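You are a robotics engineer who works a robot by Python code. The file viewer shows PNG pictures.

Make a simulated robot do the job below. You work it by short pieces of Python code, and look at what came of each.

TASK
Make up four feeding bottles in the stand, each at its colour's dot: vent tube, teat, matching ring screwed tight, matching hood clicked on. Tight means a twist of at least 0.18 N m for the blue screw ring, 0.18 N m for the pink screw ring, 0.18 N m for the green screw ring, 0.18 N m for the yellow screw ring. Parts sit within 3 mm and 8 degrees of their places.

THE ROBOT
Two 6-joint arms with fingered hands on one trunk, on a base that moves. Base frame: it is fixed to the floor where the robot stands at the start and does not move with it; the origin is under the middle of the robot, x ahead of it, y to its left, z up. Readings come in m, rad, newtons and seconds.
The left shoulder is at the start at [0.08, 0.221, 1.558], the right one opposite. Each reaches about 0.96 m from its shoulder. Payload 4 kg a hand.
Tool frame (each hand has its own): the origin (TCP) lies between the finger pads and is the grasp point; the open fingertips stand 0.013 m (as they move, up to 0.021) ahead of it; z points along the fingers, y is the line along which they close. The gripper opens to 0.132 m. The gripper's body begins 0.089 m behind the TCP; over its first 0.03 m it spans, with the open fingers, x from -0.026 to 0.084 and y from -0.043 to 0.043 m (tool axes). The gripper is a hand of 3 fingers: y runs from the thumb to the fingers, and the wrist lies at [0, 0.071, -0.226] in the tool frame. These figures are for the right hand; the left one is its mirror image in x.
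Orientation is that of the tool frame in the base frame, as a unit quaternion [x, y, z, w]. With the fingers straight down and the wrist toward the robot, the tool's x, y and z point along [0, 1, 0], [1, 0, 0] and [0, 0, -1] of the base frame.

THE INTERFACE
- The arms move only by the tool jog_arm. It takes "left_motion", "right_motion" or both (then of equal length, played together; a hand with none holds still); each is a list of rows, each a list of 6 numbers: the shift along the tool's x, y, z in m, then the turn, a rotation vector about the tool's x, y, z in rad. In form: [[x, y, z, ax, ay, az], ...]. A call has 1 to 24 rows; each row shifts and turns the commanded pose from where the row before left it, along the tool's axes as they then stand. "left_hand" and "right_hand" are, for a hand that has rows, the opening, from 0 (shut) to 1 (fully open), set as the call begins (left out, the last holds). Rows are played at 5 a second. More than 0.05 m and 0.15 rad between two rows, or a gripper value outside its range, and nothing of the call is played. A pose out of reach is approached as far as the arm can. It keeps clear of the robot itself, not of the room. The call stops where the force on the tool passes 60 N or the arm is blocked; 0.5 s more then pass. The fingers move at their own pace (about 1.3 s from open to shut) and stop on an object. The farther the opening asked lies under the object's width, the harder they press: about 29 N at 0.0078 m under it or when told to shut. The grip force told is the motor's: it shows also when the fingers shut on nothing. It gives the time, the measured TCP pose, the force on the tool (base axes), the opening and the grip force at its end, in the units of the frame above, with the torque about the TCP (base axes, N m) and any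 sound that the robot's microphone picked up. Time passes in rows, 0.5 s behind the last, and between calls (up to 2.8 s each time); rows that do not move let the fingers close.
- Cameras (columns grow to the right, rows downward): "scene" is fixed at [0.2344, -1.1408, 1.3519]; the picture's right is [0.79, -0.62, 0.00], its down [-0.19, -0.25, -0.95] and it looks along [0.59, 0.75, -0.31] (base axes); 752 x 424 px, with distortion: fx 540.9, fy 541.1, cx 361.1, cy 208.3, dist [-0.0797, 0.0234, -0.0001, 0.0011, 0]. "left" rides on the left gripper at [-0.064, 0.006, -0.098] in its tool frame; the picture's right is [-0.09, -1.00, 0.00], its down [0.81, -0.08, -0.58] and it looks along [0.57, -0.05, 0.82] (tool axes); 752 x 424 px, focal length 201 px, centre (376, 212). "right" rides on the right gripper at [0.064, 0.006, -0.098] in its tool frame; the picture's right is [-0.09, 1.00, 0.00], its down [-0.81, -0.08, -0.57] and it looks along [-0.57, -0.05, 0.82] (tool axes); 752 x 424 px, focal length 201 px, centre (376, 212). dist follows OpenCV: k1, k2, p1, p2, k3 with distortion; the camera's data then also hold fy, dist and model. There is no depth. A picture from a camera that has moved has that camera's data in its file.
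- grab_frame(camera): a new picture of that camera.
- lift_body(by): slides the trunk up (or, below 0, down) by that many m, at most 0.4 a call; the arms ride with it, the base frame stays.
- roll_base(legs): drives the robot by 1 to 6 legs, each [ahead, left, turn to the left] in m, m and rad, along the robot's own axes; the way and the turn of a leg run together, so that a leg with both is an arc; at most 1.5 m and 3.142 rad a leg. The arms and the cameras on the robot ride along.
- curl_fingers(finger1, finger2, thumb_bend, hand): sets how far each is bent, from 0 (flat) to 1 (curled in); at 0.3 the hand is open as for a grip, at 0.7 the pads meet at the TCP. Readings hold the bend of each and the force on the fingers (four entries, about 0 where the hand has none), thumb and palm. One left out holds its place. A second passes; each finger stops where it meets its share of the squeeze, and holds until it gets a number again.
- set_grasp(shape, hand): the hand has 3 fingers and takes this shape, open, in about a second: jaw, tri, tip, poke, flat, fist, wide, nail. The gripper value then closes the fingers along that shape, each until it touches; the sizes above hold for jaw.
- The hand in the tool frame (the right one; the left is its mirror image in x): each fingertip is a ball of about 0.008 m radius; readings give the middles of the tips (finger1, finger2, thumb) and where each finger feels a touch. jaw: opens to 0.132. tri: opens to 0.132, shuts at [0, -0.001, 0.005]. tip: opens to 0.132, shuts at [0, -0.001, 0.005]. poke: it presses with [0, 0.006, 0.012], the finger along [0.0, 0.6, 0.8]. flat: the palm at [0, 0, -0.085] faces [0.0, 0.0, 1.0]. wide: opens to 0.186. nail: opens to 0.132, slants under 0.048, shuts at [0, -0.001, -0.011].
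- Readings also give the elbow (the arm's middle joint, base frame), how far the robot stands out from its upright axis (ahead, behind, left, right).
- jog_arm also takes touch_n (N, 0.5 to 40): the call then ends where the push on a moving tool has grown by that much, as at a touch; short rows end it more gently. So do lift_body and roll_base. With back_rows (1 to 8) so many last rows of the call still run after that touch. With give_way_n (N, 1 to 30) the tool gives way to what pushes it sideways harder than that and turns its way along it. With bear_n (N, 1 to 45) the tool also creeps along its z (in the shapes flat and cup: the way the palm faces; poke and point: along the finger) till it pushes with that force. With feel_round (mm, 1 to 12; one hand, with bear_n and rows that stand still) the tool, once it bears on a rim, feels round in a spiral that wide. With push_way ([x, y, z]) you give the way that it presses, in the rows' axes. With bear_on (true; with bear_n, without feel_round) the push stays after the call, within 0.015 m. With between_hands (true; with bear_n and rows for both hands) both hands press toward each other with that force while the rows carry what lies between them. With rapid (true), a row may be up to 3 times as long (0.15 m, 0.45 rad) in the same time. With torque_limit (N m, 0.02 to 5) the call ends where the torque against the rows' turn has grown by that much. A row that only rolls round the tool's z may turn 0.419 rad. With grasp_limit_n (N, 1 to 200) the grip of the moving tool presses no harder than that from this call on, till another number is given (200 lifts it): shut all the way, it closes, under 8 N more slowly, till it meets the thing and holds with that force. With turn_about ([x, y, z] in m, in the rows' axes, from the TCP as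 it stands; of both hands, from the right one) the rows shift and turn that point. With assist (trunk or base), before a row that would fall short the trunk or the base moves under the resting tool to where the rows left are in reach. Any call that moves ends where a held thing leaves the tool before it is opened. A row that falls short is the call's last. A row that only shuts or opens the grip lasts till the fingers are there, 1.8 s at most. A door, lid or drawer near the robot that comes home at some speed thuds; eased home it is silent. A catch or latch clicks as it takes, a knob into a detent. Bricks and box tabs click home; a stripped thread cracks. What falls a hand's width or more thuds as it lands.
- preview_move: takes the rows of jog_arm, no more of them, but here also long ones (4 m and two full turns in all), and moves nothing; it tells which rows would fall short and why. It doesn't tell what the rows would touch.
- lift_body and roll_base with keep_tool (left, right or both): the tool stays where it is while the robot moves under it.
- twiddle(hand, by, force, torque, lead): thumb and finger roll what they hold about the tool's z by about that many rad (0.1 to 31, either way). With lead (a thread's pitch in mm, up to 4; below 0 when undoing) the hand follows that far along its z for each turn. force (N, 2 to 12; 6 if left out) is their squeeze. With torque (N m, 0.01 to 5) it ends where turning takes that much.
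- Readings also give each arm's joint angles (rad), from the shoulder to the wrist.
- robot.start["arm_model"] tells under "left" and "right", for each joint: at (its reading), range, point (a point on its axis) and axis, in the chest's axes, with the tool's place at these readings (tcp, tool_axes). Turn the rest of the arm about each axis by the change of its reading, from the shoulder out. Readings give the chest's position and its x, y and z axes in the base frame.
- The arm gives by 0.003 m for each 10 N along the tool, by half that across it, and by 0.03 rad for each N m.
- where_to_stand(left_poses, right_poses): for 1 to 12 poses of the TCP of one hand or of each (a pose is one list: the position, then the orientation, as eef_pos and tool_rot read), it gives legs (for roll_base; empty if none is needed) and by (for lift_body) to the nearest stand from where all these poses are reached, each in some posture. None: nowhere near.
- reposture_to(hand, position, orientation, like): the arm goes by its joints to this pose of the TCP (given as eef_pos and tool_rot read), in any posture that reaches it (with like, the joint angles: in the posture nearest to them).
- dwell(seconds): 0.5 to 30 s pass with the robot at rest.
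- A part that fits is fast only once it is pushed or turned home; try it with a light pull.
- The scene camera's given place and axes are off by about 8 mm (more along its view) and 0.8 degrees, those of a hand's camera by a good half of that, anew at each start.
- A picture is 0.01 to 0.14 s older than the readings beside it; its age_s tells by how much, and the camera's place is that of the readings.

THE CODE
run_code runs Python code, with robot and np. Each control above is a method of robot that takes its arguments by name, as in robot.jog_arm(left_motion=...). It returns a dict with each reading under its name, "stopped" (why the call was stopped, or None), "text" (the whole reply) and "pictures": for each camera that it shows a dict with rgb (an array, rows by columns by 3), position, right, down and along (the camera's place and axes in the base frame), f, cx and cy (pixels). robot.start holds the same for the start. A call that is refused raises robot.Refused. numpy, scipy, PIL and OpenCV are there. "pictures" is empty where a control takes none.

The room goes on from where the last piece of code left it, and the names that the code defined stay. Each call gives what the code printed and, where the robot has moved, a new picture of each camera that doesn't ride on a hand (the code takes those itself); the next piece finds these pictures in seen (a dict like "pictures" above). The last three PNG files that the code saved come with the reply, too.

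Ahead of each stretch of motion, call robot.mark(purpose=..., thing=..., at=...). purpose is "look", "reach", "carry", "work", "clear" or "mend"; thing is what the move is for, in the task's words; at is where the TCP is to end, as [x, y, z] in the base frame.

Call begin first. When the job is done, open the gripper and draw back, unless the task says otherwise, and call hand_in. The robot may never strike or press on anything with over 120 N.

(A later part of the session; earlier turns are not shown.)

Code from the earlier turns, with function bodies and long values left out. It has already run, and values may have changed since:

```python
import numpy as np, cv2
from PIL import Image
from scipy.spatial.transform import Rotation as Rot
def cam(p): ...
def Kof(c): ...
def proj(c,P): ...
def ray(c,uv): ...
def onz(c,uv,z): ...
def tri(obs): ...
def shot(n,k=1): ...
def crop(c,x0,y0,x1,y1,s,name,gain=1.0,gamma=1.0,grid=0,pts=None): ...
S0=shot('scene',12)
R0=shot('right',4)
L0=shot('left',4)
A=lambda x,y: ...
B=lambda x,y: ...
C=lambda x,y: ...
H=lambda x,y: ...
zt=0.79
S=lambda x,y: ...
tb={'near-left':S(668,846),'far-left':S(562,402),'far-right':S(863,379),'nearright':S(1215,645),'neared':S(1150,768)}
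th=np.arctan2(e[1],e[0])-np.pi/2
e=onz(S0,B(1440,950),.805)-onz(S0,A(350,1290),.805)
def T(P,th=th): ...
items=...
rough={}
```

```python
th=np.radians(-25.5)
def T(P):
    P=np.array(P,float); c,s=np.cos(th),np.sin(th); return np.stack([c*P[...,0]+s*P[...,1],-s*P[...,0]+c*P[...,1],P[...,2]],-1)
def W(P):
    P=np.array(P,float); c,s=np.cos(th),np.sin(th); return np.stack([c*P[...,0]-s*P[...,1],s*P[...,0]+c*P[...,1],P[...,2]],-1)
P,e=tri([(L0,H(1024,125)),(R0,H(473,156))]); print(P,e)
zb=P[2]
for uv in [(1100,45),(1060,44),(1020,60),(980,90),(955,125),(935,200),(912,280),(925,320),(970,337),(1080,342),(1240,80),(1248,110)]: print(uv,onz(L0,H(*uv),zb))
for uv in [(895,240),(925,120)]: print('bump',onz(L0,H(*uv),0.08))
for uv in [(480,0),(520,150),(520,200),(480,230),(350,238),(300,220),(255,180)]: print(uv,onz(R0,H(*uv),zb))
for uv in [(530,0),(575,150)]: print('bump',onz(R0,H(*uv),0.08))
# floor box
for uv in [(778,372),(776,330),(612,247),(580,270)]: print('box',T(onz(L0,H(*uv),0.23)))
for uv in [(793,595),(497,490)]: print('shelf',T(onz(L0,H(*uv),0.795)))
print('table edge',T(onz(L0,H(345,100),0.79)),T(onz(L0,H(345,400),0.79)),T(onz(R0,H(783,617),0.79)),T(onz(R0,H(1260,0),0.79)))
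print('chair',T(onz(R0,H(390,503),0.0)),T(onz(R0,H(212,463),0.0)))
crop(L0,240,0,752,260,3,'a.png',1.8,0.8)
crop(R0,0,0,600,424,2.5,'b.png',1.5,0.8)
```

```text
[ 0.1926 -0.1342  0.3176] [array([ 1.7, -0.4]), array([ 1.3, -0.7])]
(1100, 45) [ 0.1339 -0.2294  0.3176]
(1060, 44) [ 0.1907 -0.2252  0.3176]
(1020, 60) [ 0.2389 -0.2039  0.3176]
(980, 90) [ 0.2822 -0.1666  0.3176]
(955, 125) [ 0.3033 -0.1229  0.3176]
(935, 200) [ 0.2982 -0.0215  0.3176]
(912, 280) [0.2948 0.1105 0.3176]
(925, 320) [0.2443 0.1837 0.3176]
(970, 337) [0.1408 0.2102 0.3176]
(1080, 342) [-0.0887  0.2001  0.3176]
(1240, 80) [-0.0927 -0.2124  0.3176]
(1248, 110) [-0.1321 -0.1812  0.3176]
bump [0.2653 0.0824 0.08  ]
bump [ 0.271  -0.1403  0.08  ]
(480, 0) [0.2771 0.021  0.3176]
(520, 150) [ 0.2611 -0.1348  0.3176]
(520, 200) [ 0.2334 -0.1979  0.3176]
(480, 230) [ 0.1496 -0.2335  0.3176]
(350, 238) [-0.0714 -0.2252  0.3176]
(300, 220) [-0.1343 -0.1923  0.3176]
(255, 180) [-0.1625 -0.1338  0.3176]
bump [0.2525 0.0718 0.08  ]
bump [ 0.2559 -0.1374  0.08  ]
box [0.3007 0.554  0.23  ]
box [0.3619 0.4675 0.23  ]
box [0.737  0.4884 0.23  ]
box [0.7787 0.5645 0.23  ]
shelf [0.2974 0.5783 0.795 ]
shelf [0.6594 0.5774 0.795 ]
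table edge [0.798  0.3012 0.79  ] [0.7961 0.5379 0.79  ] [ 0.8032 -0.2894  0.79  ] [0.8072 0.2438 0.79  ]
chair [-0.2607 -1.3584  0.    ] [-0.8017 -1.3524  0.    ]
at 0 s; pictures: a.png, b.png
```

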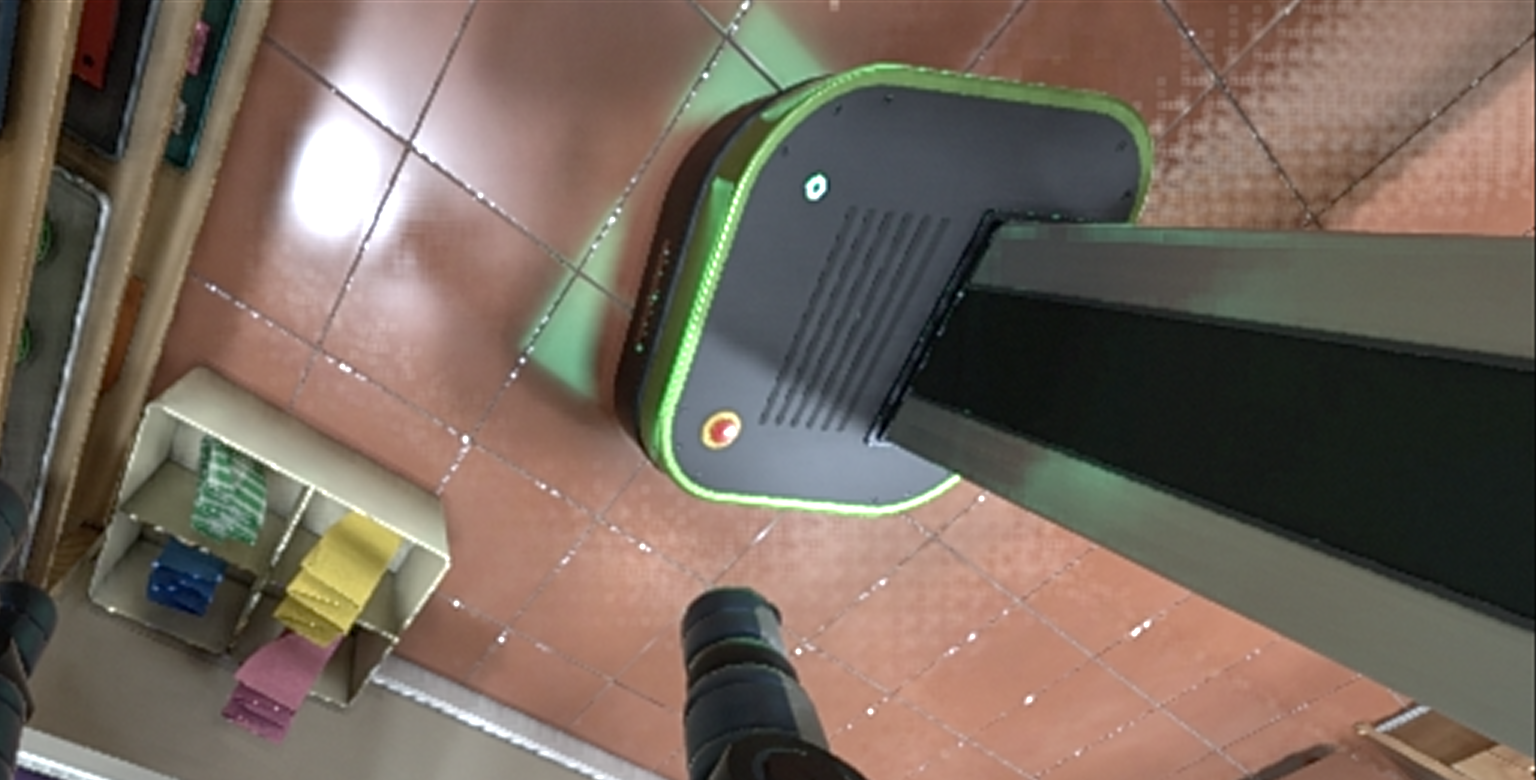

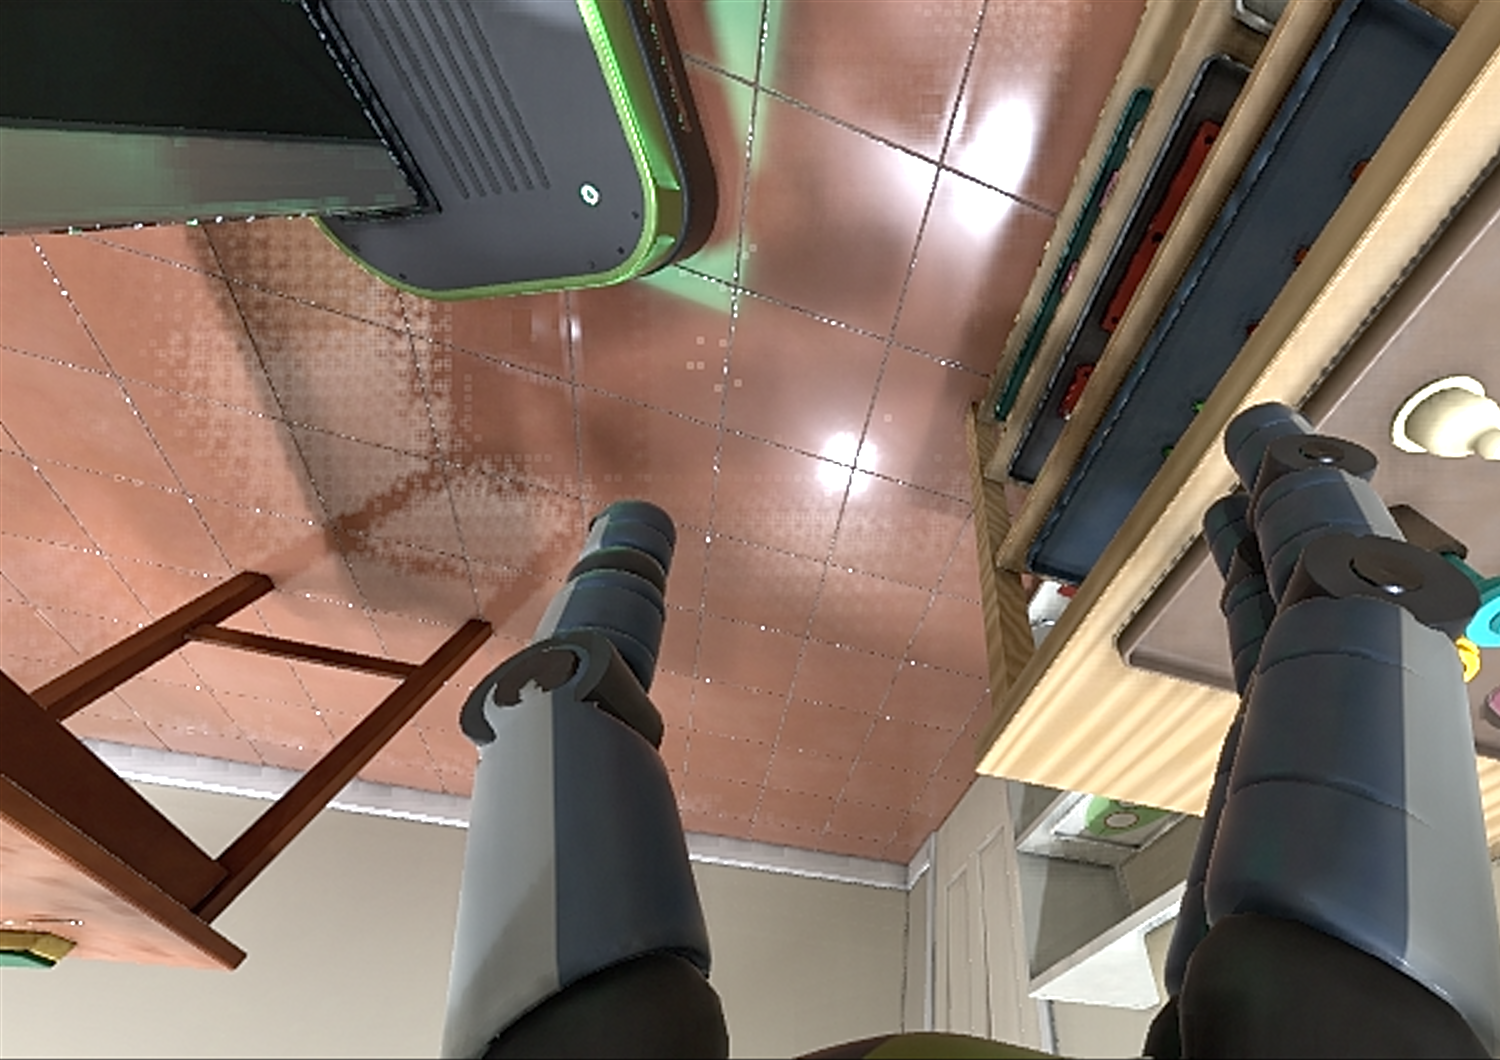

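```python
AM=robot.start['arm_model']
JI=[0,1,3,4,5,6]
def rotm(a,t):
    x,y,z=a; K=np.array([[0,-z,y],[z,0,-x],[-y,x,0]]); return np.eye(3)+np.sin(t)*K+(1-np.cos(t))*K@K
MD={}
for h in AM:
    m=AM[h]; ax=np.array(m['axis'])[JI]; ax/=np.linalg.norm(ax,axis=1)[:,None]
    u,s,vt=np.linalg.svd(np.array(m['tool_axes']).T)
    MD[h]=dict(at=np.array(m['at'])[JI],rng=np.array(m['range'])[JI],pt=np.array(m['point'])[JI],ax=ax,tcp=np.array(m['tcp']),R=u@vt)
def fk(h,q):
    m=MD[h]; R=np.eye(3); t=np.zeros(3); pts=[];axs=[]
    for i in range(6):
        pts.append(R@m['pt'][i]+t); axs.append(R@m['ax'][i])
        Ri=rotm(m['ax'][i],q[i]-m['at'][i]); t=t+R@(m['pt'][i]-Ri@m['pt'][i]); R=R@Ri
    return R@m['tcp']+t,R@m['R'],np.array(pts),np.array(axs)
def ik(h,p,R,q0,it=60):
    q=np.array(q0,float)
    for k in range(it):
        pp,RR,pts,axs=fk(h,q); e=np.r_[p-pp,0.3*Rot.from_matrix(R@RR.T).as_rotvec()]
        if np.linalg.norm(e)<2e-4: return q,True,pts
        J=np.r_[np.cross(axs,pp-pts).T,0.3*axs.T]
        dq=J.T@np.linalg.solve(J@J.T+1e-4*np.eye(6),e); n=np.abs(dq).max()
        q=q+dq*min(1,0.4/n)
    return q,False,pts
def Rz(a): return rotm([0,0,1],a)
R_down=np.array([[0,1,0],[1,0,0],[0,0,-1.]]).T
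def Rdown(yaw): return Rz(yaw)@R_down
for h in MD:
    pp,RR,pts,axs=fk(h,np.zeros(6)); print(h,pp,'\n',RR,'\n',pts,'\n',axs)
```

```text
left [ 0.1683  0.2213 -0.9347] 
 [[-0.0002  0.7638  0.6455]
 [ 1.      0.0006 -0.0004]
 [-0.0007  0.6455 -0.7638]] 
 [[ 0.0738  0.222   0.1039]
 [ 0.0742  0.2219  0.0003]
 [ 0.1135  0.2217 -0.3745]
 [ 0.0759  0.2216 -0.4842]
 [ 0.0767  0.2215 -0.7167]
 [ 0.0769  0.2214 -0.7868]] 
 [[-0.0037  0.0007  1.    ]
 [ 0.0001 -1.      0.0007]
 [ 0.0001 -1.      0.0007]
 [-0.0036  0.0007  1.    ]
 [ 0.0002 -1.      0.0007]
 [-0.0035  0.0007  1.    ]]
right [ 0.1685 -0.2204 -0.9345] 
 [[ 0.0001  0.7637  0.6455]
 [ 1.      0.0005 -0.0006]
 [-0.0008  0.6455 -0.7637]] 
 [[ 0.0738 -0.2197  0.1042]
 [ 0.0742 -0.2198  0.0006]
 [ 0.1135 -0.22   -0.3743]
 [ 0.0759 -0.2201 -0.4839]
 [ 0.0768 -0.2202 -0.7165]
 [ 0.077  -0.2202 -0.7865]] 
 [[ 0.0037 -0.0007 -1.    ]
 [ 0.     -1.      0.0007]
 [ 0.     -1.      0.0007]
 [ 0.0036 -0.0006 -1.    ]
 [ 0.     -1.      0.0007]
 [ 0.0036 -0.0008 -1.    ]]
at 0 s; pictures: none, as the robot has not moved
```

```python
# ideal model, upright chest frame, shoulder at (0.0745, +-0.221, 0)
def aik(h,p,R):
    """p,R in upright chest frame. returns list of (q, elbow, wrist)"""
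    sg=1 if h=='left' else -1
    sh=np.array([0.0742,0.221*sg,0])
    R0=np.array([[0,0.7638,0.6455],[1,0,0],[0,0.6455,-0.7638]])
    wt=R0.T@np.array([-0.0916,0,0.218])
    w=p+R@wt; d=w-sh; az=np.arctan2(d[1],d[0]); r=np.hypot(d[0],d[1]); D=np.linalg.norm(d)
    L1=np.hypot(0.0393,0.3749); L2=np.hypot(0.0367,0.3422); a1=np.arctan2(0.0393,0.3749); a2=np.arctan2(-0.0367,0.3422)
    c=(D*D-L1*L1-L2*L2)/(2*L1*L2)
    if abs(c)>1: return []
    b=np.arccos(c); q3=b+a1-a2
    ang=np.arctan2(r,-d[2]); u=ang-np.arctan2(L2*np.sin(b),L1+L2*np.cos(b)); q2=u-a1
    el=sh+Rz(az)@np.array([L1*np.sin(u),0,-L1*np.cos(u)])
    R3=Rz(az)@rotm([0,-1,0],q2+q3)
    M=R3.T@R@R0.T   # = Rz(a) Ry(-q5) Rz(c)
    out=[]
    for s in(1,-1):
        be=s*np.arccos(np.clip(M[2,2],-1,1)); a=np.arctan2(s*M[1,2],s*M[0,2]); cc=np.arctan2(s*M[2,1],-s*M[2,0])
        q=np.array([az*sg,q2,q3,a*sg,-be,cc*sg]); out.append((q,el,w))
    return out
RNG=MD['left']['rng']
def marg(q): return np.minimum(q-RNG[:,0],RNG[:,1]-q)
print(aik('left',np.array([0.5991,-0.0075,-0.563]),MD['left']['R'])[0][0],MD['left']['at'])
for dz in(0.25,0.35,0.45):
  print('TCP below shoulder',dz)
  for r in(0.3,0.35,0.4,0.45,0.5,0.55,0.6,0.65,0.7,0.74,0.77):
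    s='';s2=''
    for y in range(0,361,10):
        so=aik('right',np.array([0.0742+r,-0.221,-dz]),Rdown(np.radians(y)))
        s+= '.' if not so else ('#' if marg(so[0][0]).min()>0.05 else 'x')
        s2+= '.' if not so else ('#' if marg(so[1][0]).min()>0.05 else 'x')
    so=aik('right',np.array([0.0742+r,-0.221,-dz]),Rdown(np.radians(120)))
    print(r,s,s2, so[0][1] if so else '')
```

```text
[-0.3669  0.9326  0.3097  0.2452 -1.8946  0.3659] [-0.3688  0.9489  0.2751  0.2444 -1.8766  0.3632]
TCP below shoulder 0.25
0.3 xxxxxxxxxxxxxxxxxxxxxxxxxxxxxxxxxxxxx xxxxxxxxxxxxxxxxxxxxxxxxxxxxxxxxxxxxx [ 0.2197 -0.1873 -0.3461]
0.35 xxxxxxxxxxxxxxxxxxxxxxxxxxxxxxxxxxxxx xxxxxxxxxxxxxxxxxxxxxxxxxxxxxxxxxxxxx [ 0.2436 -0.188  -0.3351]
0.4 xxxxxxxxxxxxxxxxxxxxxxxxxxxxxxxxxxxxx xxxxxxxxxxxxxxxxxxxxxxxxxxxxxxxxxxxxx [ 0.2679 -0.1884 -0.3217]
0.45 xxxxxxxxxxxxxxxxxxxxxxxxxxxxxxxxxxxxx xxxxxxxxxxxxxxxxxxxxxxxxxxxxxxxxxxxxx [ 0.2925 -0.1887 -0.3056]
0.5 xxxxxxxxxxxxxxxx#xxx#xxxxxxxxxxxxxxxx xxxxxxxxxxxxxxxxxxxxxxxxxxxxxxxxxxxxx [ 0.3174 -0.1889 -0.2862]
0.55 xxxxxxxxxxxxx####xxx####xxxxxxxxxxxxx xxxxxxxxxxxxx###xxxxx###xxxxxxxxxxxxx [ 0.3425 -0.1891 -0.2629]
0.6 xxxxxxxxxxxx#####xxx#####xxxxxxxxxxxx xxxxxxxxxxxx####xxxxx####xxxxxxxxxxxx [ 0.3677 -0.1891 -0.2343]
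0.65 .xxxxxxxxx#######xxx#######xxxxxxxxx. .xxxxxxxxx######xxxxx######xxxxxxxxx. [ 0.3933 -0.1892 -0.1982]
0.7 ........#########xxx#########........ ........########xxxxx########........ [ 0.4192 -0.1892 -0.1485]
0.74 ...........######xxx######........... ...........#####xxxxx#####........... [ 0.4408 -0.1891 -0.0819]
0.77 ..............####x####.............. ..............##xxxxx##.............. 
TCP below shoulder 0.35
0.3 xxxxxxxxxxxxxxxxxxxxxxxxxxxxxxxxxxxxx xxxxxxxxxxxxxxxxxxxxxxxxxxxxxxxxxxxxx [ 0.1093 -0.2129 -0.3752]
0.35 xxxxxxxxxxxxxx###xxx###xxxxxxxxxxxxxx xxxxxxxxxxxxxx##xxxxx##xxxxxxxxxxxxxx [ 0.151  -0.206  -0.3688]
0.4 xxxxxxxxxxxxx####xxx####xxxxxxxxxxxxx xxxxxxxxxxxxx###xxxxx###xxxxxxxxxxxxx [ 0.1898 -0.2016 -0.3583]
0.45 xxxxxxxxxxxxx####xxx####xxxxxxxxxxxxx xxxxxxxxxxxxx###xxxxx###xxxxxxxxxxxxx [ 0.2267 -0.1985 -0.344 ]
0.5 xxxxxxxxxxxx#####xxx#####xxxxxxxxxxxx xxxxxxxxxxxx####xxxxx####xxxxxxxxxxxx [ 0.2622 -0.1962 -0.3258]
0.55 xxxxxxxxxxx######xxx######xxxxxxxxxxx xxxxxxxxxxx#####xxxxx#####xxxxxxxxxxx [ 0.2968 -0.1945 -0.3031]
0.6 xxxxxxxxxx#######xxx#######xxxxxxxxxx xxxxxxxxxx######xxxxx######xxxxxxxxxx [ 0.331  -0.1931 -0.2746]
0.65 ....xxxxx########xxx########xxxxx.... ....xxxxx#######xxxxx#######xxxxx.... [ 0.3654 -0.192  -0.2376]
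0.7 .........########xxx########......... .........#######xxxxx#######......... [ 0.4014 -0.1908 -0.1847]
0.74 ............######x######............ ............####xxxxx####............ [ 0.437  -0.1894 -0.0973]
0.77 ...............###x###............... ...............#xxxxx#............... 
TCP below shoulder 0.45
0.3 xxxxxxxxxxx#######x#######xxxxxxxxxxx xxxxxxxxxxx#####xxxxx#####xxxxxxxxxxx [ 0.0374 -0.2295 -0.3751]
0.35 xxxxxxxxxxx######xxx######xxxxxxxxxxx xxxxxxxxxxx#####xxxxx#####xxxxxxxxxxx [ 0.0859 -0.2187 -0.3768]
0.4 xxxxxxxxxxx######xxx######xxxxxxxxxxx xxxxxxxxxxx#####xxxxx#####xxxxxxxxxxx [ 0.1324 -0.2112 -0.3723]
0.45 xxxxxxxxxx#######xxx#######xxxxxxxxxx xxxxxxxxxx######xxxxx######xxxxxxxxxx [ 0.1769 -0.2058 -0.3624]
0.5 xxxxxxxxxx#######xxx#######xxxxxxxxxx xxxxxxxxxx######xxxxx######xxxxxxxxxx [ 0.22   -0.2018 -0.3471]
0.55 xxxxxxxxx########xxx########xxxxxxxxx xxxxxxxxx#######xxxxx#######xxxxxxxxx [ 0.2623 -0.1986 -0.3259]
0.6 xxxxxxxx##########x##########xxxxxxxx xxxxxxxx########xxxxx########xxxxxxxx [ 0.3045 -0.196  -0.2974]
0.65 .......###########x###########....... .......#########xxxxx#########....... [ 0.348  -0.1937 -0.2577]
0.7 ...........#######x#######........... ...........#####xxxxx#####........... [ 0.3977 -0.1912 -0.1912]
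0.74 ...............###x###............... ...............#xxxxx#............... 
0.77 ..................................... .....................................
at 0 s; pictures: none, as the robot has not moved
```

```python
print('foot of side panel',T(onz(R0,H(778,322),0.0)))
print('bottom edge L',T(onz(L0,H(655,30),0.03)),T(onz(L0,H(590,240),0.03)), 'R',T(onz(R0,H(790,310),0.03)),T(onz(R0,H(915,5),0.03)))
print('box top corners',T(tri([(S0,S(578,790)),(L0,H(580,270))])[0]),tri([(S0,S(578,790)),(L0,H(580,270))])[1])
print('white shelf corner',T(tri([(S0,S(1096,795)),(R0,H(812,682))])[0]),tri([(S0,S(1096,795)),(R0,H(812,682))])[1])
RT={k:T(v) for k,v in rough.items()}
def feas(base,hs,P,ylist=range(90,176,5)):
    """base (u,v,heading) table frame; returns feasible yaws relative to the azimuth"""
    Rb=Rz(base[2]); p=Rb.T@(np.array(P)-np.array([base[0],base[1],hs]))-np.array([0.005,0,0])
    az=np.arctan2(p[1]-0.221,p[0]-0.0742); ok=[]
    for y in ylist:
        so=aik('left',p,Rdown(az+np.radians(y)))
        if so and marg(so[0][0]).min()>0.06 and so[0][0][2]>0.4: ok.append(y)
    return ok
need={'hood':(0.82,0.88),'teat':(0.82,0.88),'ring':(0.815,0.88),'vent':(0.885,0.94),'b_':(0.915,0.985),'s_':(0.915,1.03)}
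for hd in(-30,-37,-45,-52):
    a=np.radians(-hd); eu=0.19*np.cos(a)+0.145*np.sin(a)+0.1; ev=0.19*np.sin(a)+0.145*np.cos(a)+0.1
    base=(0.80-0.035-eu,0.555-0.035-ev,-a)
    for hs in(1.26,1.30,1.34,1.38):
        bad=[]
        for k,P in RT.items():
            for n,zs in need.items():
                if k.startswith(n):
                    f=set(feas(base,hs,[P[0],P[1],zs[0]]))&set(feas(base,hs,[P[0],P[1],zs[1]]))
                    if len(f)<5: bad.append((k,len(f)))
        print(hd,np.round(base[:2],3),hs,bad)
```

```text
foot of side panel [ 0.8157 -0.2282  0.    ]
bottom edge L [0.8326 0.1428 0.03  ] [0.8239 0.5682 0.03  ] R [ 0.8268 -0.1781  0.03  ] [0.8171 0.4056 0.03  ]
box top corners [0.7884 0.5745 0.2101] [array([-1.4,  0.7]), array([-1.3, -0.4])]
white shelf corner [ 0.9847 -0.4376  0.8485] [array([-53.7,  54.9]), array([28.6, 30.4])]
-30 [0.428 0.199] 1.26 [('hood_blue', 2), ('hood_pink', 0), ('teat4', 0), ('b_green', 0), ('b_yellow', 0)]
-30 [0.428 0.199] 1.3 [('hood_pink', 0), ('teat4', 0), ('b_green', 2)]
-30 [0.428 0.199] 1.34 [('hood_pink', 0), ('teat4', 0)]
-30 [0.428 0.199] 1.38 [('hood_pink', 0), ('teat4', 0)]
-37 [0.426 0.19 ] 1.26 [('hood_blue', 0), ('vent1', 4), ('b_green', 0), ('b_yellow', 0)]
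-37 [0.426 0.19 ] 1.3 [('teat4', 1), ('b_green', 0)]
-37 [0.426 0.19 ] 1.34 [('hood_pink', 0), ('teat4', 0)]
-37 [0.426 0.19 ] 1.38 [('hood_pink', 0), ('teat4', 0)]
-45 [0.428 0.183] 1.26 [('hood_blue', 0), ('teat1', 2), ('vent1', 2), ('b_green', 0), ('b_yellow', 0)]
-45 [0.428 0.183] 1.3 [('hood_blue', 1), ('b_green', 0), ('b_yellow', 3)]
-45 [0.428 0.183] 1.34 [('b_green', 2)]
-45 [0.428 0.183] 1.38 [('teat4', 0)]
-52 [0.434 0.181] 1.26 [('hood_blue', 0), ('teat1', 0), ('vent1', 0), ('b_green', 0), ('b_yellow', 0), ('s_yellow', 4)]
-52 [0.434 0.181] 1.3 [('hood_blue', 0), ('teat1', 4), ('b_green', 0), ('b_yellow', 2)]
-52 [0.434 0.181] 1.34 [('b_green', 0)]
-52 [0.434 0.181] 1.38 []
at 0 s; pictures: none, as the robot has not moved
```

```python
LOG=[]; last=robot.start
def upd(r,tag=''):
    global last
    last=r; LOG.append((tag,{k:v for k,v in r.items() if k not in('pictures',)}))
    return r
def leg_to(uvh):
    x,y,h=last['robot x, y, heading']; Pw=W([uvh[0],uvh[1],0]); hw=uvh[2]+th
    d=(Rz(h).T@np.array([Pw[0]-x,Pw[1]-y,0]))[:2]; t=hw-h
    V=np.eye(2) if abs(t)<1e-4 else np.array([[np.sin(t),-(1-np.cos(t))],[1-np.cos(t),np.sin(t)]])/t
    a=np.linalg.solve(V,d); return [float(a[0]),float(a[1]),float(t)]
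HD=np.radians(-47)
robot.mark(purpose='reach',thing='feeding bottles on the tray',at=[float(x) for x in W([0.84,-0.27,0.99])])
lg=leg_to((0.28,0.05,HD)); print(lg)
r=upd(robot.roll_base(legs=[lg])); print(r['text'])
x,y,h=r['robot x, y, heading']; print(T([x,y,0]),np.degrees(h-th))
L1=shot('left',2); crop(L1,0,0,752,424,2,'a.png',1.3,0.85)
```

```text
[0.2857922901660253, 0.10684115839060587, -1.265363707695889]
time_s: 3.7
left_eef_pos: [0.4477, -0.6608, 0.991]
left_tool_rot: [0.989, 0.151, 0.0, -0.001]
left_wrist_force: [0.1, 0.4, 0.5]
left_wrist_torque: [0.0, -0.01, -0.01]
left_grip_width: 0.1319
left_grip_force: 0.1
left_shape: jaw
left_bend: [0.3, 0.3, 0.3]
left_finger forces: [0.1, 0.1, 0.0, 0.0, 0.1, 0.0]
left_fingertips: [[-0.0115, 0.0749, 0.0046], [0.0122, 0.0732, 0.0043], [-0.0003, -0.075, 0.0039]]
left_joint angles: [-0.368, 0.951, 0.0, 0.272, 0.244, -1.878, 0.363]
left_elbow: [0.4887, -0.4171, 1.3709]
right_eef_pos: [0.2431, -0.7182, 0.9438]
right_tool_rot: [0.988, 0.152, 0.001, -0.001]
right_wrist_force: [-0.4, 0.0, 0.2]
right_wrist_torque: [-0.02, -0.02, -0.01]
right_grip_width: 0.1319
right_grip_force: 0.0
right_shape: jaw
right_bend: [0.3, 0.3, 0.3]
right_finger forces: [0.0, 0.0, 0.1, 0.0, 0.0, 0.0]
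right_fingertips: [[0.0114, 0.0743, 0.0053], [-0.0116, 0.0749, 0.0047], [0.0003, -0.0749, 0.0039]]
right_joint angles: [0.0, 0.674, 0.0, 0.658, 0.0, -2.03, 0.0]
right_elbow: [0.1657, -0.4754, 1.2898]
trunk travel left (down, up): [-0.81, 0.03]
robot x, y, heading: [0.2762, -0.0761, -1.266]
stands out: [0.74, 0.29, 0.313, 0.293]
chest position: [0.2752, -0.0843, 1.5568]
chest axes: [[0.2989, -0.9543, -0.0029], [0.9543, 0.2989, 0.0005], [0.0004, -0.0029, 1.0]]
cut short: leg 1
[0.2821 0.0502 0.    ] -47.036456863562215
at 4 s; pictures: scene, a.png
```

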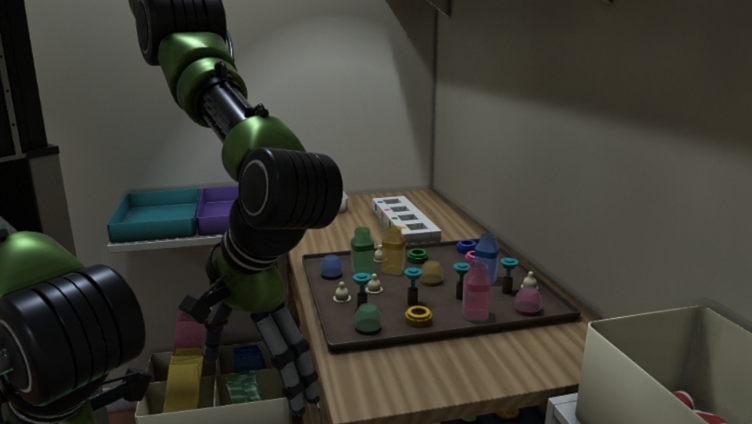

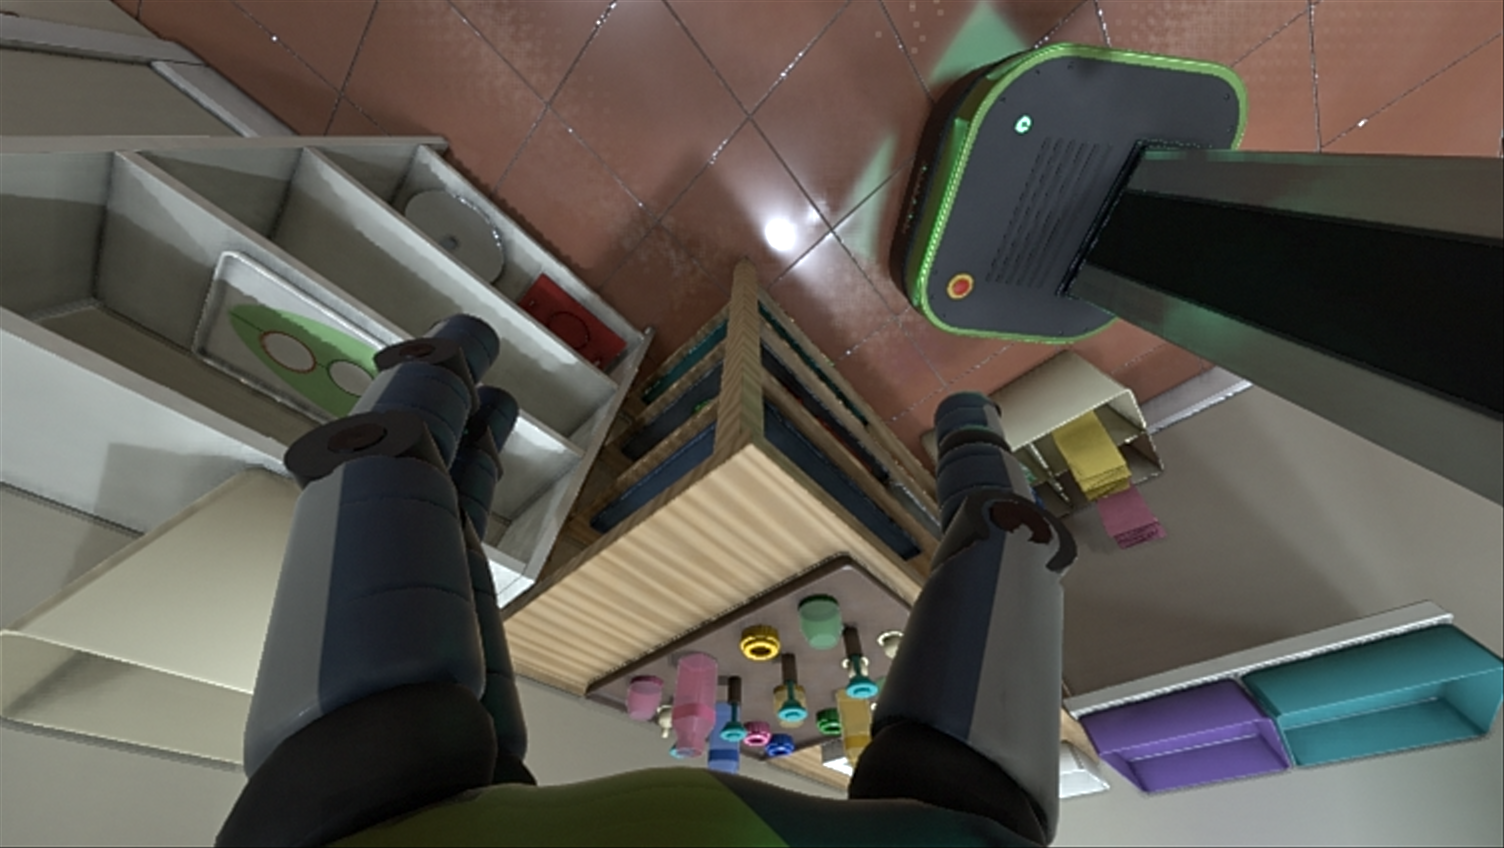

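```python
print(r['stopped'])
for n,o in [('box top corner',[(L0,H(778,372)),(L1,H(1133,390)),(S0,S(273,828))]),('box foot',[(L0,H(776,330)),(L1,H(1068,350))]),
 ('table corner',[(R0,H(783,617)),(L1,H(750,444))]),('foot',[(R0,H(778,322)),(L1,H(745,260))]),('shelf corner',[(L0,H(793,595)),(L1,H(1437,601))]),('white unit corner',[(S0,S(1096,795)),(L1,H(535,578))]),('fabric box',[(S0,S(1180,646)),(L1,H(300,700))])]:
    P,e=tri(o); print(n,T(P),e)
print('white unit front',T(onz(L1,H(0,310),0.66)),T(onz(L1,H(445,140),0.0)),T(onz(L1,H(652,328),0.0)))
print('base front',[Rz(-1.266).T@(onz(L1,H(*uv),0.3176)-np.array([0.2762,-0.0761,0])) for uv in[(925,320),(1080,342),(1240,80)]])
```

```text
None
box top corner [0.2987 0.5503 0.233 ] [array([ 0.8, -0.1]), array([-4.7,  2.3]), array([-5.6, -0.2])]
box foot [0.2965 0.5369 0.0081] [array([1.2, 0.6]), array([-1.5,  0.8])]
table corner [ 0.7996 -0.2806  0.7957] [array([0.2, 0.1]), array([ 0.2, -0.2])]
foot [ 0.8374 -0.2597 -0.0943] [array([0.6, 0.2]), array([ 0.4, -0.5])]
shelf corner [0.2673 0.6181 0.7643] [array([0., 0.]), array([-0.1, -0. ])]
white unit corner [ 1.1515 -0.2951  0.7906] [array([-0.4,  2.6]), array([-0.2,  1.8])]
fabric box [ 1.1151 -0.4143  0.9831] [array([-0.7, 14.8]), array([-5. , 15.8])]
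white unit front [ 1.3547 -0.8826  0.66  ] [ 1.1501 -0.9028  0.    ] [ 1.1457 -0.3151  0.    ]
base front [array([0.2438, 0.1831, 0.3176]), array([-0.0906,  0.1996,  0.3176]), array([-0.0941, -0.2143,  0.3176])]
at 4 s; pictures: none, as the robot has not moved
```

```python
lg=leg_to((0.425,0.168,HD)); lg[2]=0.0; print(lg)
r=upd(robot.roll_base(legs=[lg])); print(r['text'])
x,y,h=r['robot x, y, heading']; print(T([x,y,0]),np.degrees(h-th))
L2=shot('left',3); crop(L2,0,0,752,424,2,'a.png',1.3,0.85); crop(L2,220,200,520,400,5,'b.png',1.2,0.9)
```

```text
[0.011290263910110393, 0.18487174165293205, 0.0]
time_s: 5.5
left_eef_pos: [0.6277, -0.6161, 0.9891]
left_tool_rot: [0.989, 0.15, 0.001, -0.001]
left_wrist_force: [-0.5, -0.2, 0.0]
left_wrist_torque: [0.02, -0.04, -0.03]
left_grip_width: 0.1319
left_grip_force: 0.1
left_shape: jaw
left_bend: [0.3, 0.3, 0.3]
left_finger forces: [0.0, 0.1, 0.1, 0.0, 0.1, 0.1]
left_fingertips: [[-0.0115, 0.0749, 0.0046], [0.0122, 0.0732, 0.0043], [-0.0003, -0.075, 0.0039]]
left_joint angles: [-0.368, 0.953, 0.0, 0.271, 0.244, -1.878, 0.363]
left_elbow: [0.6711, -0.3699, 1.3696]
right_eef_pos: [0.4231, -0.6747, 0.9409]
right_tool_rot: [0.989, 0.151, 0.002, -0.001]
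right_wrist_force: [0.0, 0.4, 0.0]
right_wrist_torque: [-0.02, -0.02, -0.02]
right_grip_width: 0.1319
right_grip_force: 0.0
right_shape: jaw
right_bend: [0.3, 0.3, 0.3]
right_finger forces: [0.0, 0.0, 0.0, 0.0, 0.1, 0.0]
right_fingertips: [[0.0114, 0.0743, 0.0053], [-0.0116, 0.0749, 0.0047], [0.0003, -0.0749, 0.0039]]
right_joint angles: [0.0, 0.675, 0.0, 0.656, 0.0, -2.03, 0.0]
right_elbow: [0.3504, -0.4284, 1.2881]
trunk travel left (down, up): [-0.81, 0.03]
robot x, y, heading: [0.4598, -0.0331, -1.267]
stands out: [0.741, 0.29, 0.308, 0.298]
chest position: [0.4536, -0.0412, 1.558]
chest axes: [[0.2986, -0.9544, -0.0036], [0.9544, 0.2986, 0.0035], [-0.0023, -0.0045, 1.0]]
[0.4293 0.1681 0.    ] -47.09375264307529
at 6 s; pictures: scene, a.png, b.png
```

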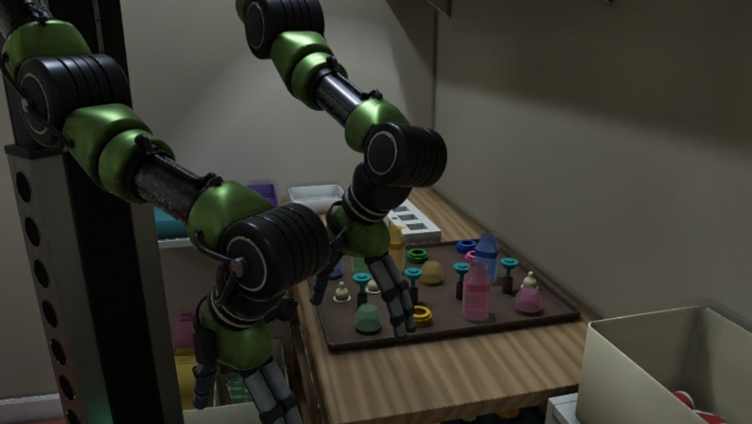

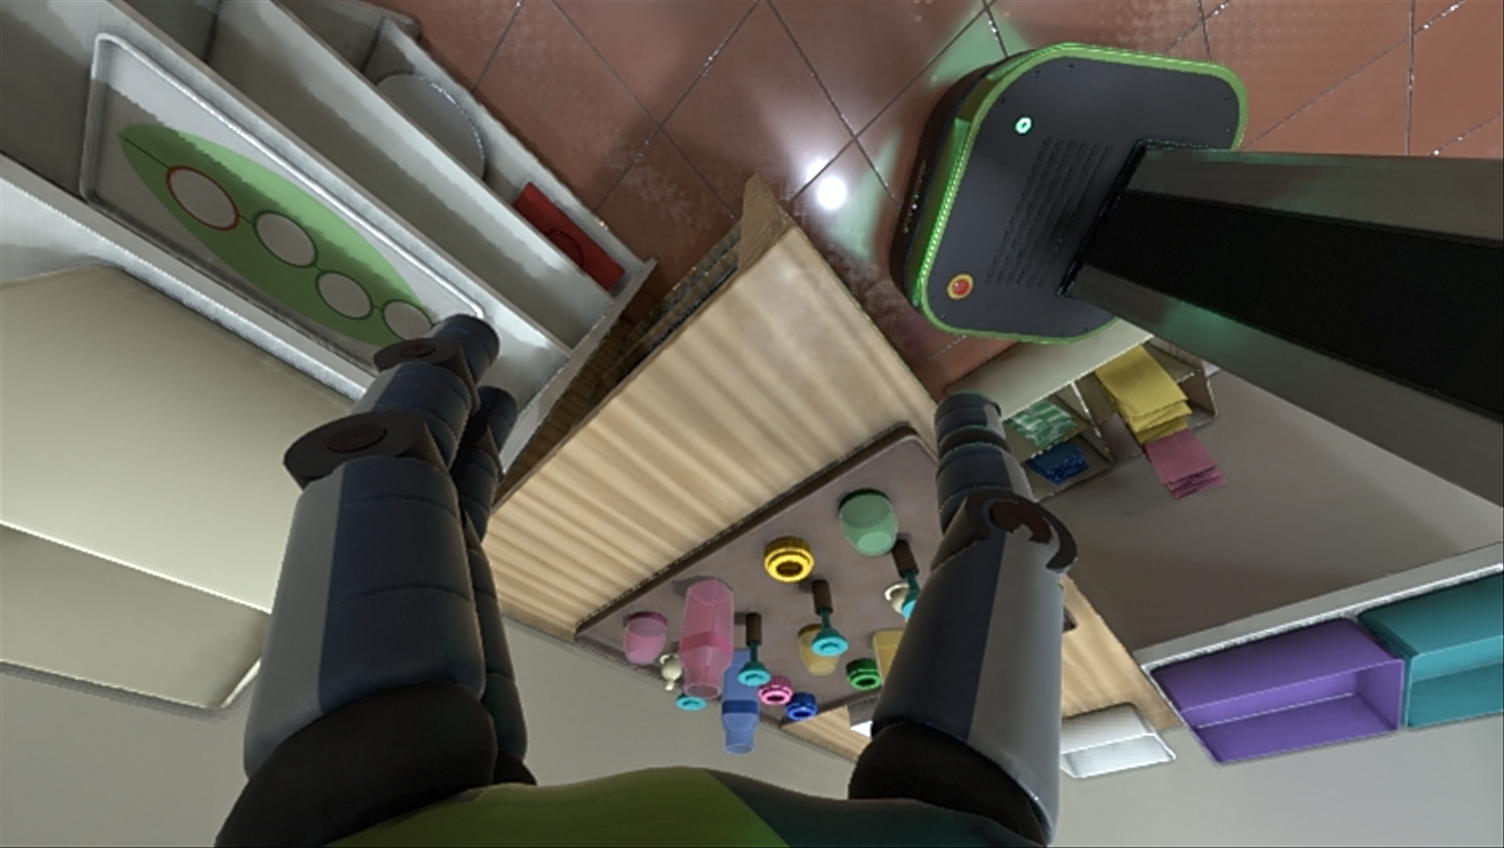

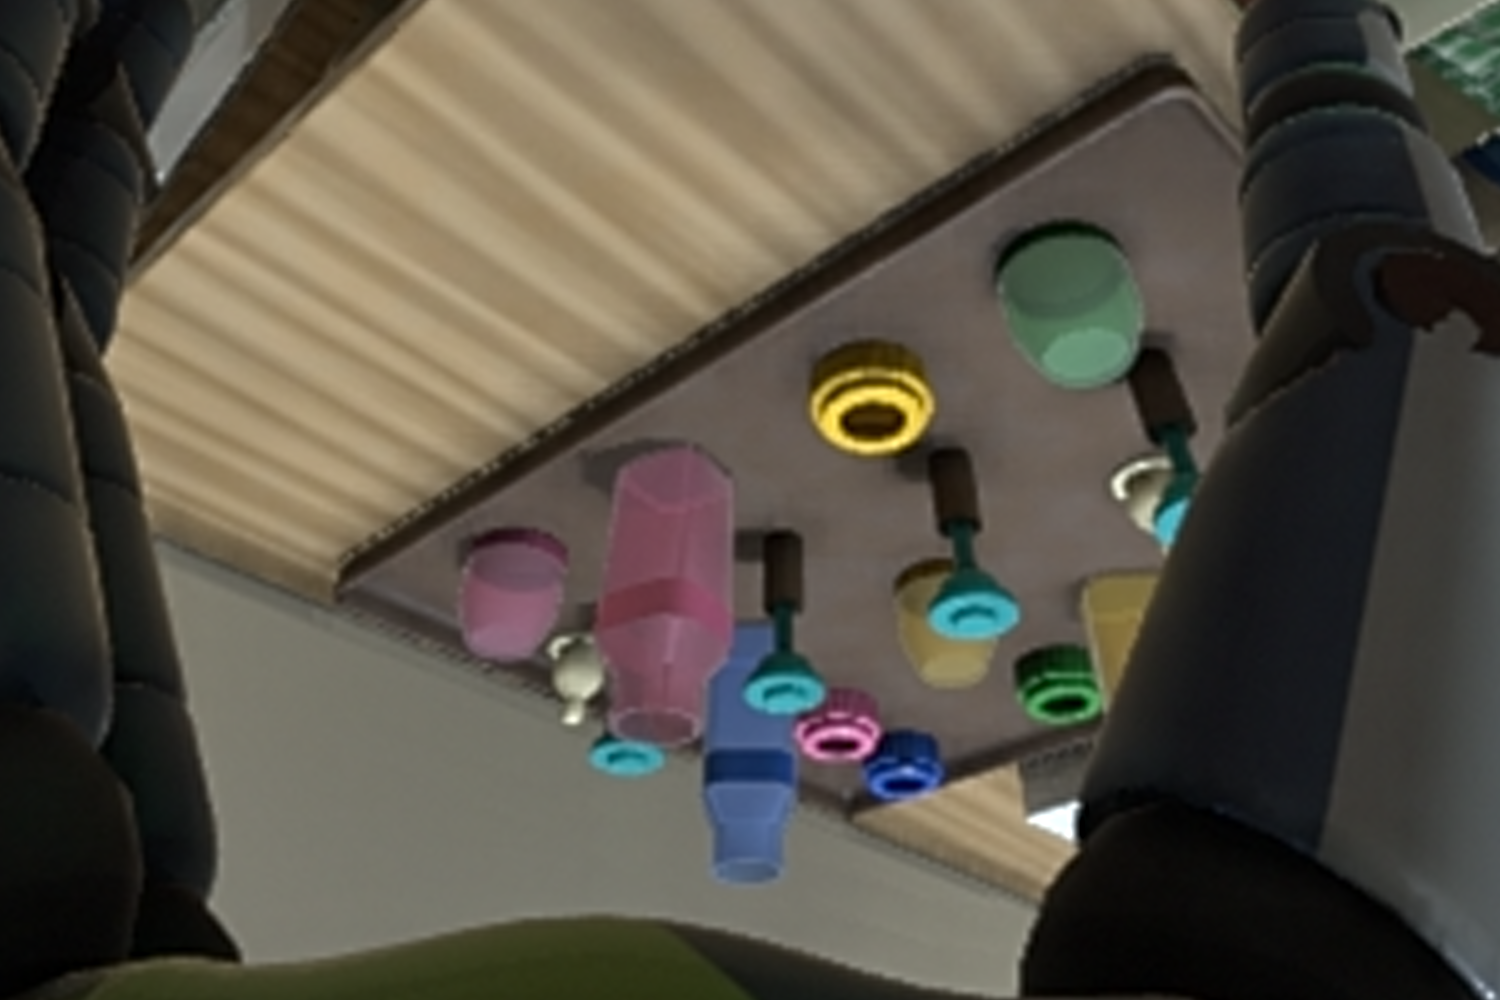

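```python
from scipy.interpolate import PchipInterpolator
RW=Rz(th)  # table -> world
CH=dict(p=T([0.4560,-0.0400,1.558]),h=-1.267-th)
def rd(r=None):
    r=r or last
    return T(r['left_eef_pos']), RW.T@Rot.from_quat(r['left_tool_rot']).as_matrix()
def yaw_of(R): return np.degrees(np.arctan2(R[1,1]-R[0,0],R[0,1]+R[1,0]))%360
def tilt_of(R): return np.degrees(R[:2,2])
def solve(p,R,hs=None):
    c=CH['p'].copy()
    if hs: c[2]=hs
    Rb=Rz(CH['h']); so=aik('left',Rb.T@(p-c),Rb.T@R)
    if not so: return None
    q,el,w=min(so,key=lambda s:s[0][4]); return q,Rb@el+c,Rb@w+c
def RD(y): return Rdown(np.radians(y))
def azim(p):
    sh=CH['p']+Rz(CH['h'])@np.array([0.0742,0.221,0]); return np.degrees(np.arctan2(p[1]-sh[1],p[0]-sh[0])),np.hypot(p[1]-sh[1],p[0]-sh[0])
def path(wps,vmax=0.045,wmax=0.135,acc=0.014,blend=0.03,ends=(0.006,0.004)):
    """wps: list of (u,v,z,yaw_deg); corners rounded; returns sampled (n,4) without the start"""
    P=np.array(wps,float); k=vmax/np.degrees(wmax); X=P.copy(); X[:,3]*=k
    pts=[X[0]]
    for i in range(1,len(X)-1):
        a,b,c=X[i-1],X[i],X[i+1]; la,lb=np.linalg.norm(b-a),np.linalg.norm(c-b)
        bl=blend[i-1] if hasattr(blend,'__len__') else blend
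        p0=b+(a-b)/la*min(bl,la*(0.5 if i>1 else 0.95)); p2=b+(c-b)/lb*min(bl,lb*(0.5 if i<len(X)-2 else 0.95))
        for t in np.linspace(0,1,12): pts.append((1-t)**2*p0+2*t*(1-t)*b+t*t*p2)
    pts.append(X[-1]); pts=np.array(pts)
    d=np.diff(pts,axis=0); ds=np.maximum(np.linalg.norm(d[:,:3],axis=1),np.abs(d[:,3])); s=np.r_[0,np.cumsum(ds)]; L=s[-1]
    ss=np.linspace(0,L,400); v=np.minimum(vmax,np.minimum(np.sqrt(ends[0]**2+2*acc*ss),np.sqrt(ends[1]**2+2*acc*0.7*(L-ss))))
    t=np.r_[0,np.cumsum(np.diff(ss)/(0.5*(v[1:]+v[:-1])))]; n=max(1,int(np.ceil(t[-1])))
    sk=np.interp(np.linspace(0,t[-1],n+1)[1:],t,ss)
    out=np.stack([np.interp(sk,s,pts[:,j]) for j in range(4)],1); out[:,3]/=k
    return out
def rows_of(p,R,poses):
    rows=[]
    for pp,RR in poses:
        rows.append([float(x) for x in np.r_[R.T@(pp-p),Rot.from_matrix(R.T@RR).as_rotvec()]]); p,R=pp,RR
    return rows
def check(poses,hs=None,verbose=False):
    mm=9;lo=9;pq=None;dq=0
    for p,R in poses:
        s=solve(p,R,hs)
        if s is None: print('  unreachable',p,yaw_of(R)); mm=-9; continue
        q,el,w=s; m=marg(q); mm=min(mm,m.min())
        if pq is not None: dq=max(dq,np.abs(q-pq).max())
        pq=q
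        for t in np.linspace(0,1,8):
            x=el+t*(w-el)
            if x[0]>0.75: lo=min(lo,x[2])
        if verbose or m.min()<0.03: print('  ',p,round(yaw_of(R),1),q.round(2),round(m.min(),2))
    return dict(margin=round(mm,3),forearm_low=round(lo,3),dq=round(dq,2),n=len(poses))
p0,R0_=rd(); print(p0,yaw_of(R0_),tilt_of(R0_),solve(p0,R0_)[0])
for uv in[(449,16),(607,3)]:
    d=T(ray(S0,uv)[0]); o=T(S0['position']); print('bracket',o+d*(1.39-o[0])/d[0])
pts=path([(*p0,yaw_of(R0_)-360),(1.0,-0.07,1.0,40),(1.10,0.04,1.02,105)],blend=0.1)
poses=[(x[:3],RD(x[3])) for x in pts]; print(check(poses,verbose=True))
```

```text
Traceback (most recent call last):
  File "code12", line 53, in <module>
    p0,R0_=rd(); print(p0,yaw_of(R0_),tilt_of(R0_),solve(p0,R0_)[0])
                                                   ~~~~~~~~~~~~~^^^
TypeError: 'NoneType' object is not subscriptable
at 6 s; pictures: none, as the robot has not moved
```

```python
print(p0,yaw_of(R0_),tilt_of(R0_))
for uv in[(449,16),(607,3)]:
    d=T(ray(S0,uv)[0]); o=T(S0['position']); print('bracket',o+d*(1.39-o[0])/d[0])
pts=path([(*p0,yaw_of(R0_)-360),(0.93,-0.16,1.0,30),(1.10,0.03,1.02,105)],blend=0.1)
poses=[(x[:3],RD(x[3])) for x in pts]; print(check(poses,verbose=True))
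print(robot.preview_move(left_motion=rows_of(p0,R0_,poses))['text'])
```

```text
[ 0.8318 -0.2859  0.9891] 312.7484574726756 [0.0306 0.1591]
bracket [1.39   0.8291 1.4019]
bracket [1.39   0.0149 1.4085]
  unreachable [ 0.8346 -0.2823  0.9894] 314.9553676846855
   [ 0.8404 -0.2748  0.9901] 319.5 [-0.34  0.87  0.42  0.3  -1.93  0.46] 0.08
   [ 0.8492 -0.2636  0.991 ] 326.4 [-0.3   0.78  0.6   0.37 -1.98  0.58] 0.03
   [ 0.8589 -0.2511  0.9921] 334.1 [-0.27  0.7   0.74  0.44 -2.    0.71] 0.01
   [ 0.8687 -0.2386  0.9932] 341.7 [-0.23  0.65  0.85  0.5  -2.    0.83] 0.0
   [ 0.8784 -0.2261  0.9943] 349.4 [-0.19  0.59  0.94  0.55 -1.99  0.94] 0.02
   [ 0.8881 -0.2136  0.9954] 357.1 [-0.16  0.55  1.03  0.59 -1.97  1.05] 0.04
   [ 0.8979 -0.2011  0.9964] 4.7 [-0.12  0.5   1.1   0.63 -1.94  1.16] 0.07
   [ 0.9076 -0.1887  0.9975] 12.4 [-0.09  0.46  1.17  0.66 -1.9   1.26] 0.11
   [ 0.918  -0.1756  0.9987] 20.1 [-0.05  0.42  1.24  0.69 -1.86  1.35] 0.15
   [ 0.93   -0.1611  1.    ] 27.7 [-0.01  0.38  1.3   0.7  -1.82  1.44] 0.19
   [ 0.9439 -0.1448  1.0016] 35.4 [ 0.04  0.35  1.35  0.71 -1.78  1.53] 0.23
   [ 0.9597 -0.1268  1.0035] 43.1 [ 0.09  0.32  1.4   0.71 -1.74  1.6 ] 0.27
   [ 0.977  -0.1075  1.0055] 50.7 [ 0.14  0.3   1.44  0.71 -1.7   1.68] 0.31
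   [ 0.9944 -0.088   1.0076] 58.4 [ 0.19  0.27  1.48  0.7  -1.66  1.75] 0.35
   [ 1.0118 -0.0686  1.0096] 66.1 [ 0.24  0.26  1.51  0.69 -1.62  1.82] 0.39
   [ 1.0292 -0.0492  1.0117] 73.7 [ 0.29  0.25  1.53  0.68 -1.57  1.89] 0.43
   [ 1.0465 -0.0298  1.0137] 81.4 [ 0.34  0.24  1.55  0.66 -1.53  1.96] 0.48
   [ 1.0638 -0.0104  1.0157] 89.0 [ 0.39  0.23  1.56  0.63 -1.48  2.03] 0.52
   [1.0785 0.006  1.0175] 95.5 [ 0.43  0.23  1.56  0.61 -1.44  2.09] 0.56
   [1.0894 0.0182 1.0188] 100.3 [ 0.45  0.23  1.56  0.59 -1.42  2.14] 0.59
   [1.0966 0.0262 1.0196] 103.5 [ 0.47  0.24  1.56  0.58 -1.4   2.18] 0.61
   [1.1  0.03 1.02] 105.0 [ 0.48  0.24  1.56  0.57 -1.39  2.19] 0.62
{'margin': -9, 'forearm_low': np.float64(1.202), 'dq': np.float64(0.18), 'n': 23}
left hand would fall short: row 4 (row 4: joint 5 at its end (1 is at the shoulder); short by 0.016 m and 0.14 rad; another posture of the arm reaches the last pose; with assist the robot looks for a place from which the rows are in reach)
left fingertips at the last pose, as now bent (base frame): [[1.033, -0.37, 1.018], [1.01, -0.366, 1.018], [0.995, -0.515, 1.019]]
at 6 s; pictures: scene
```

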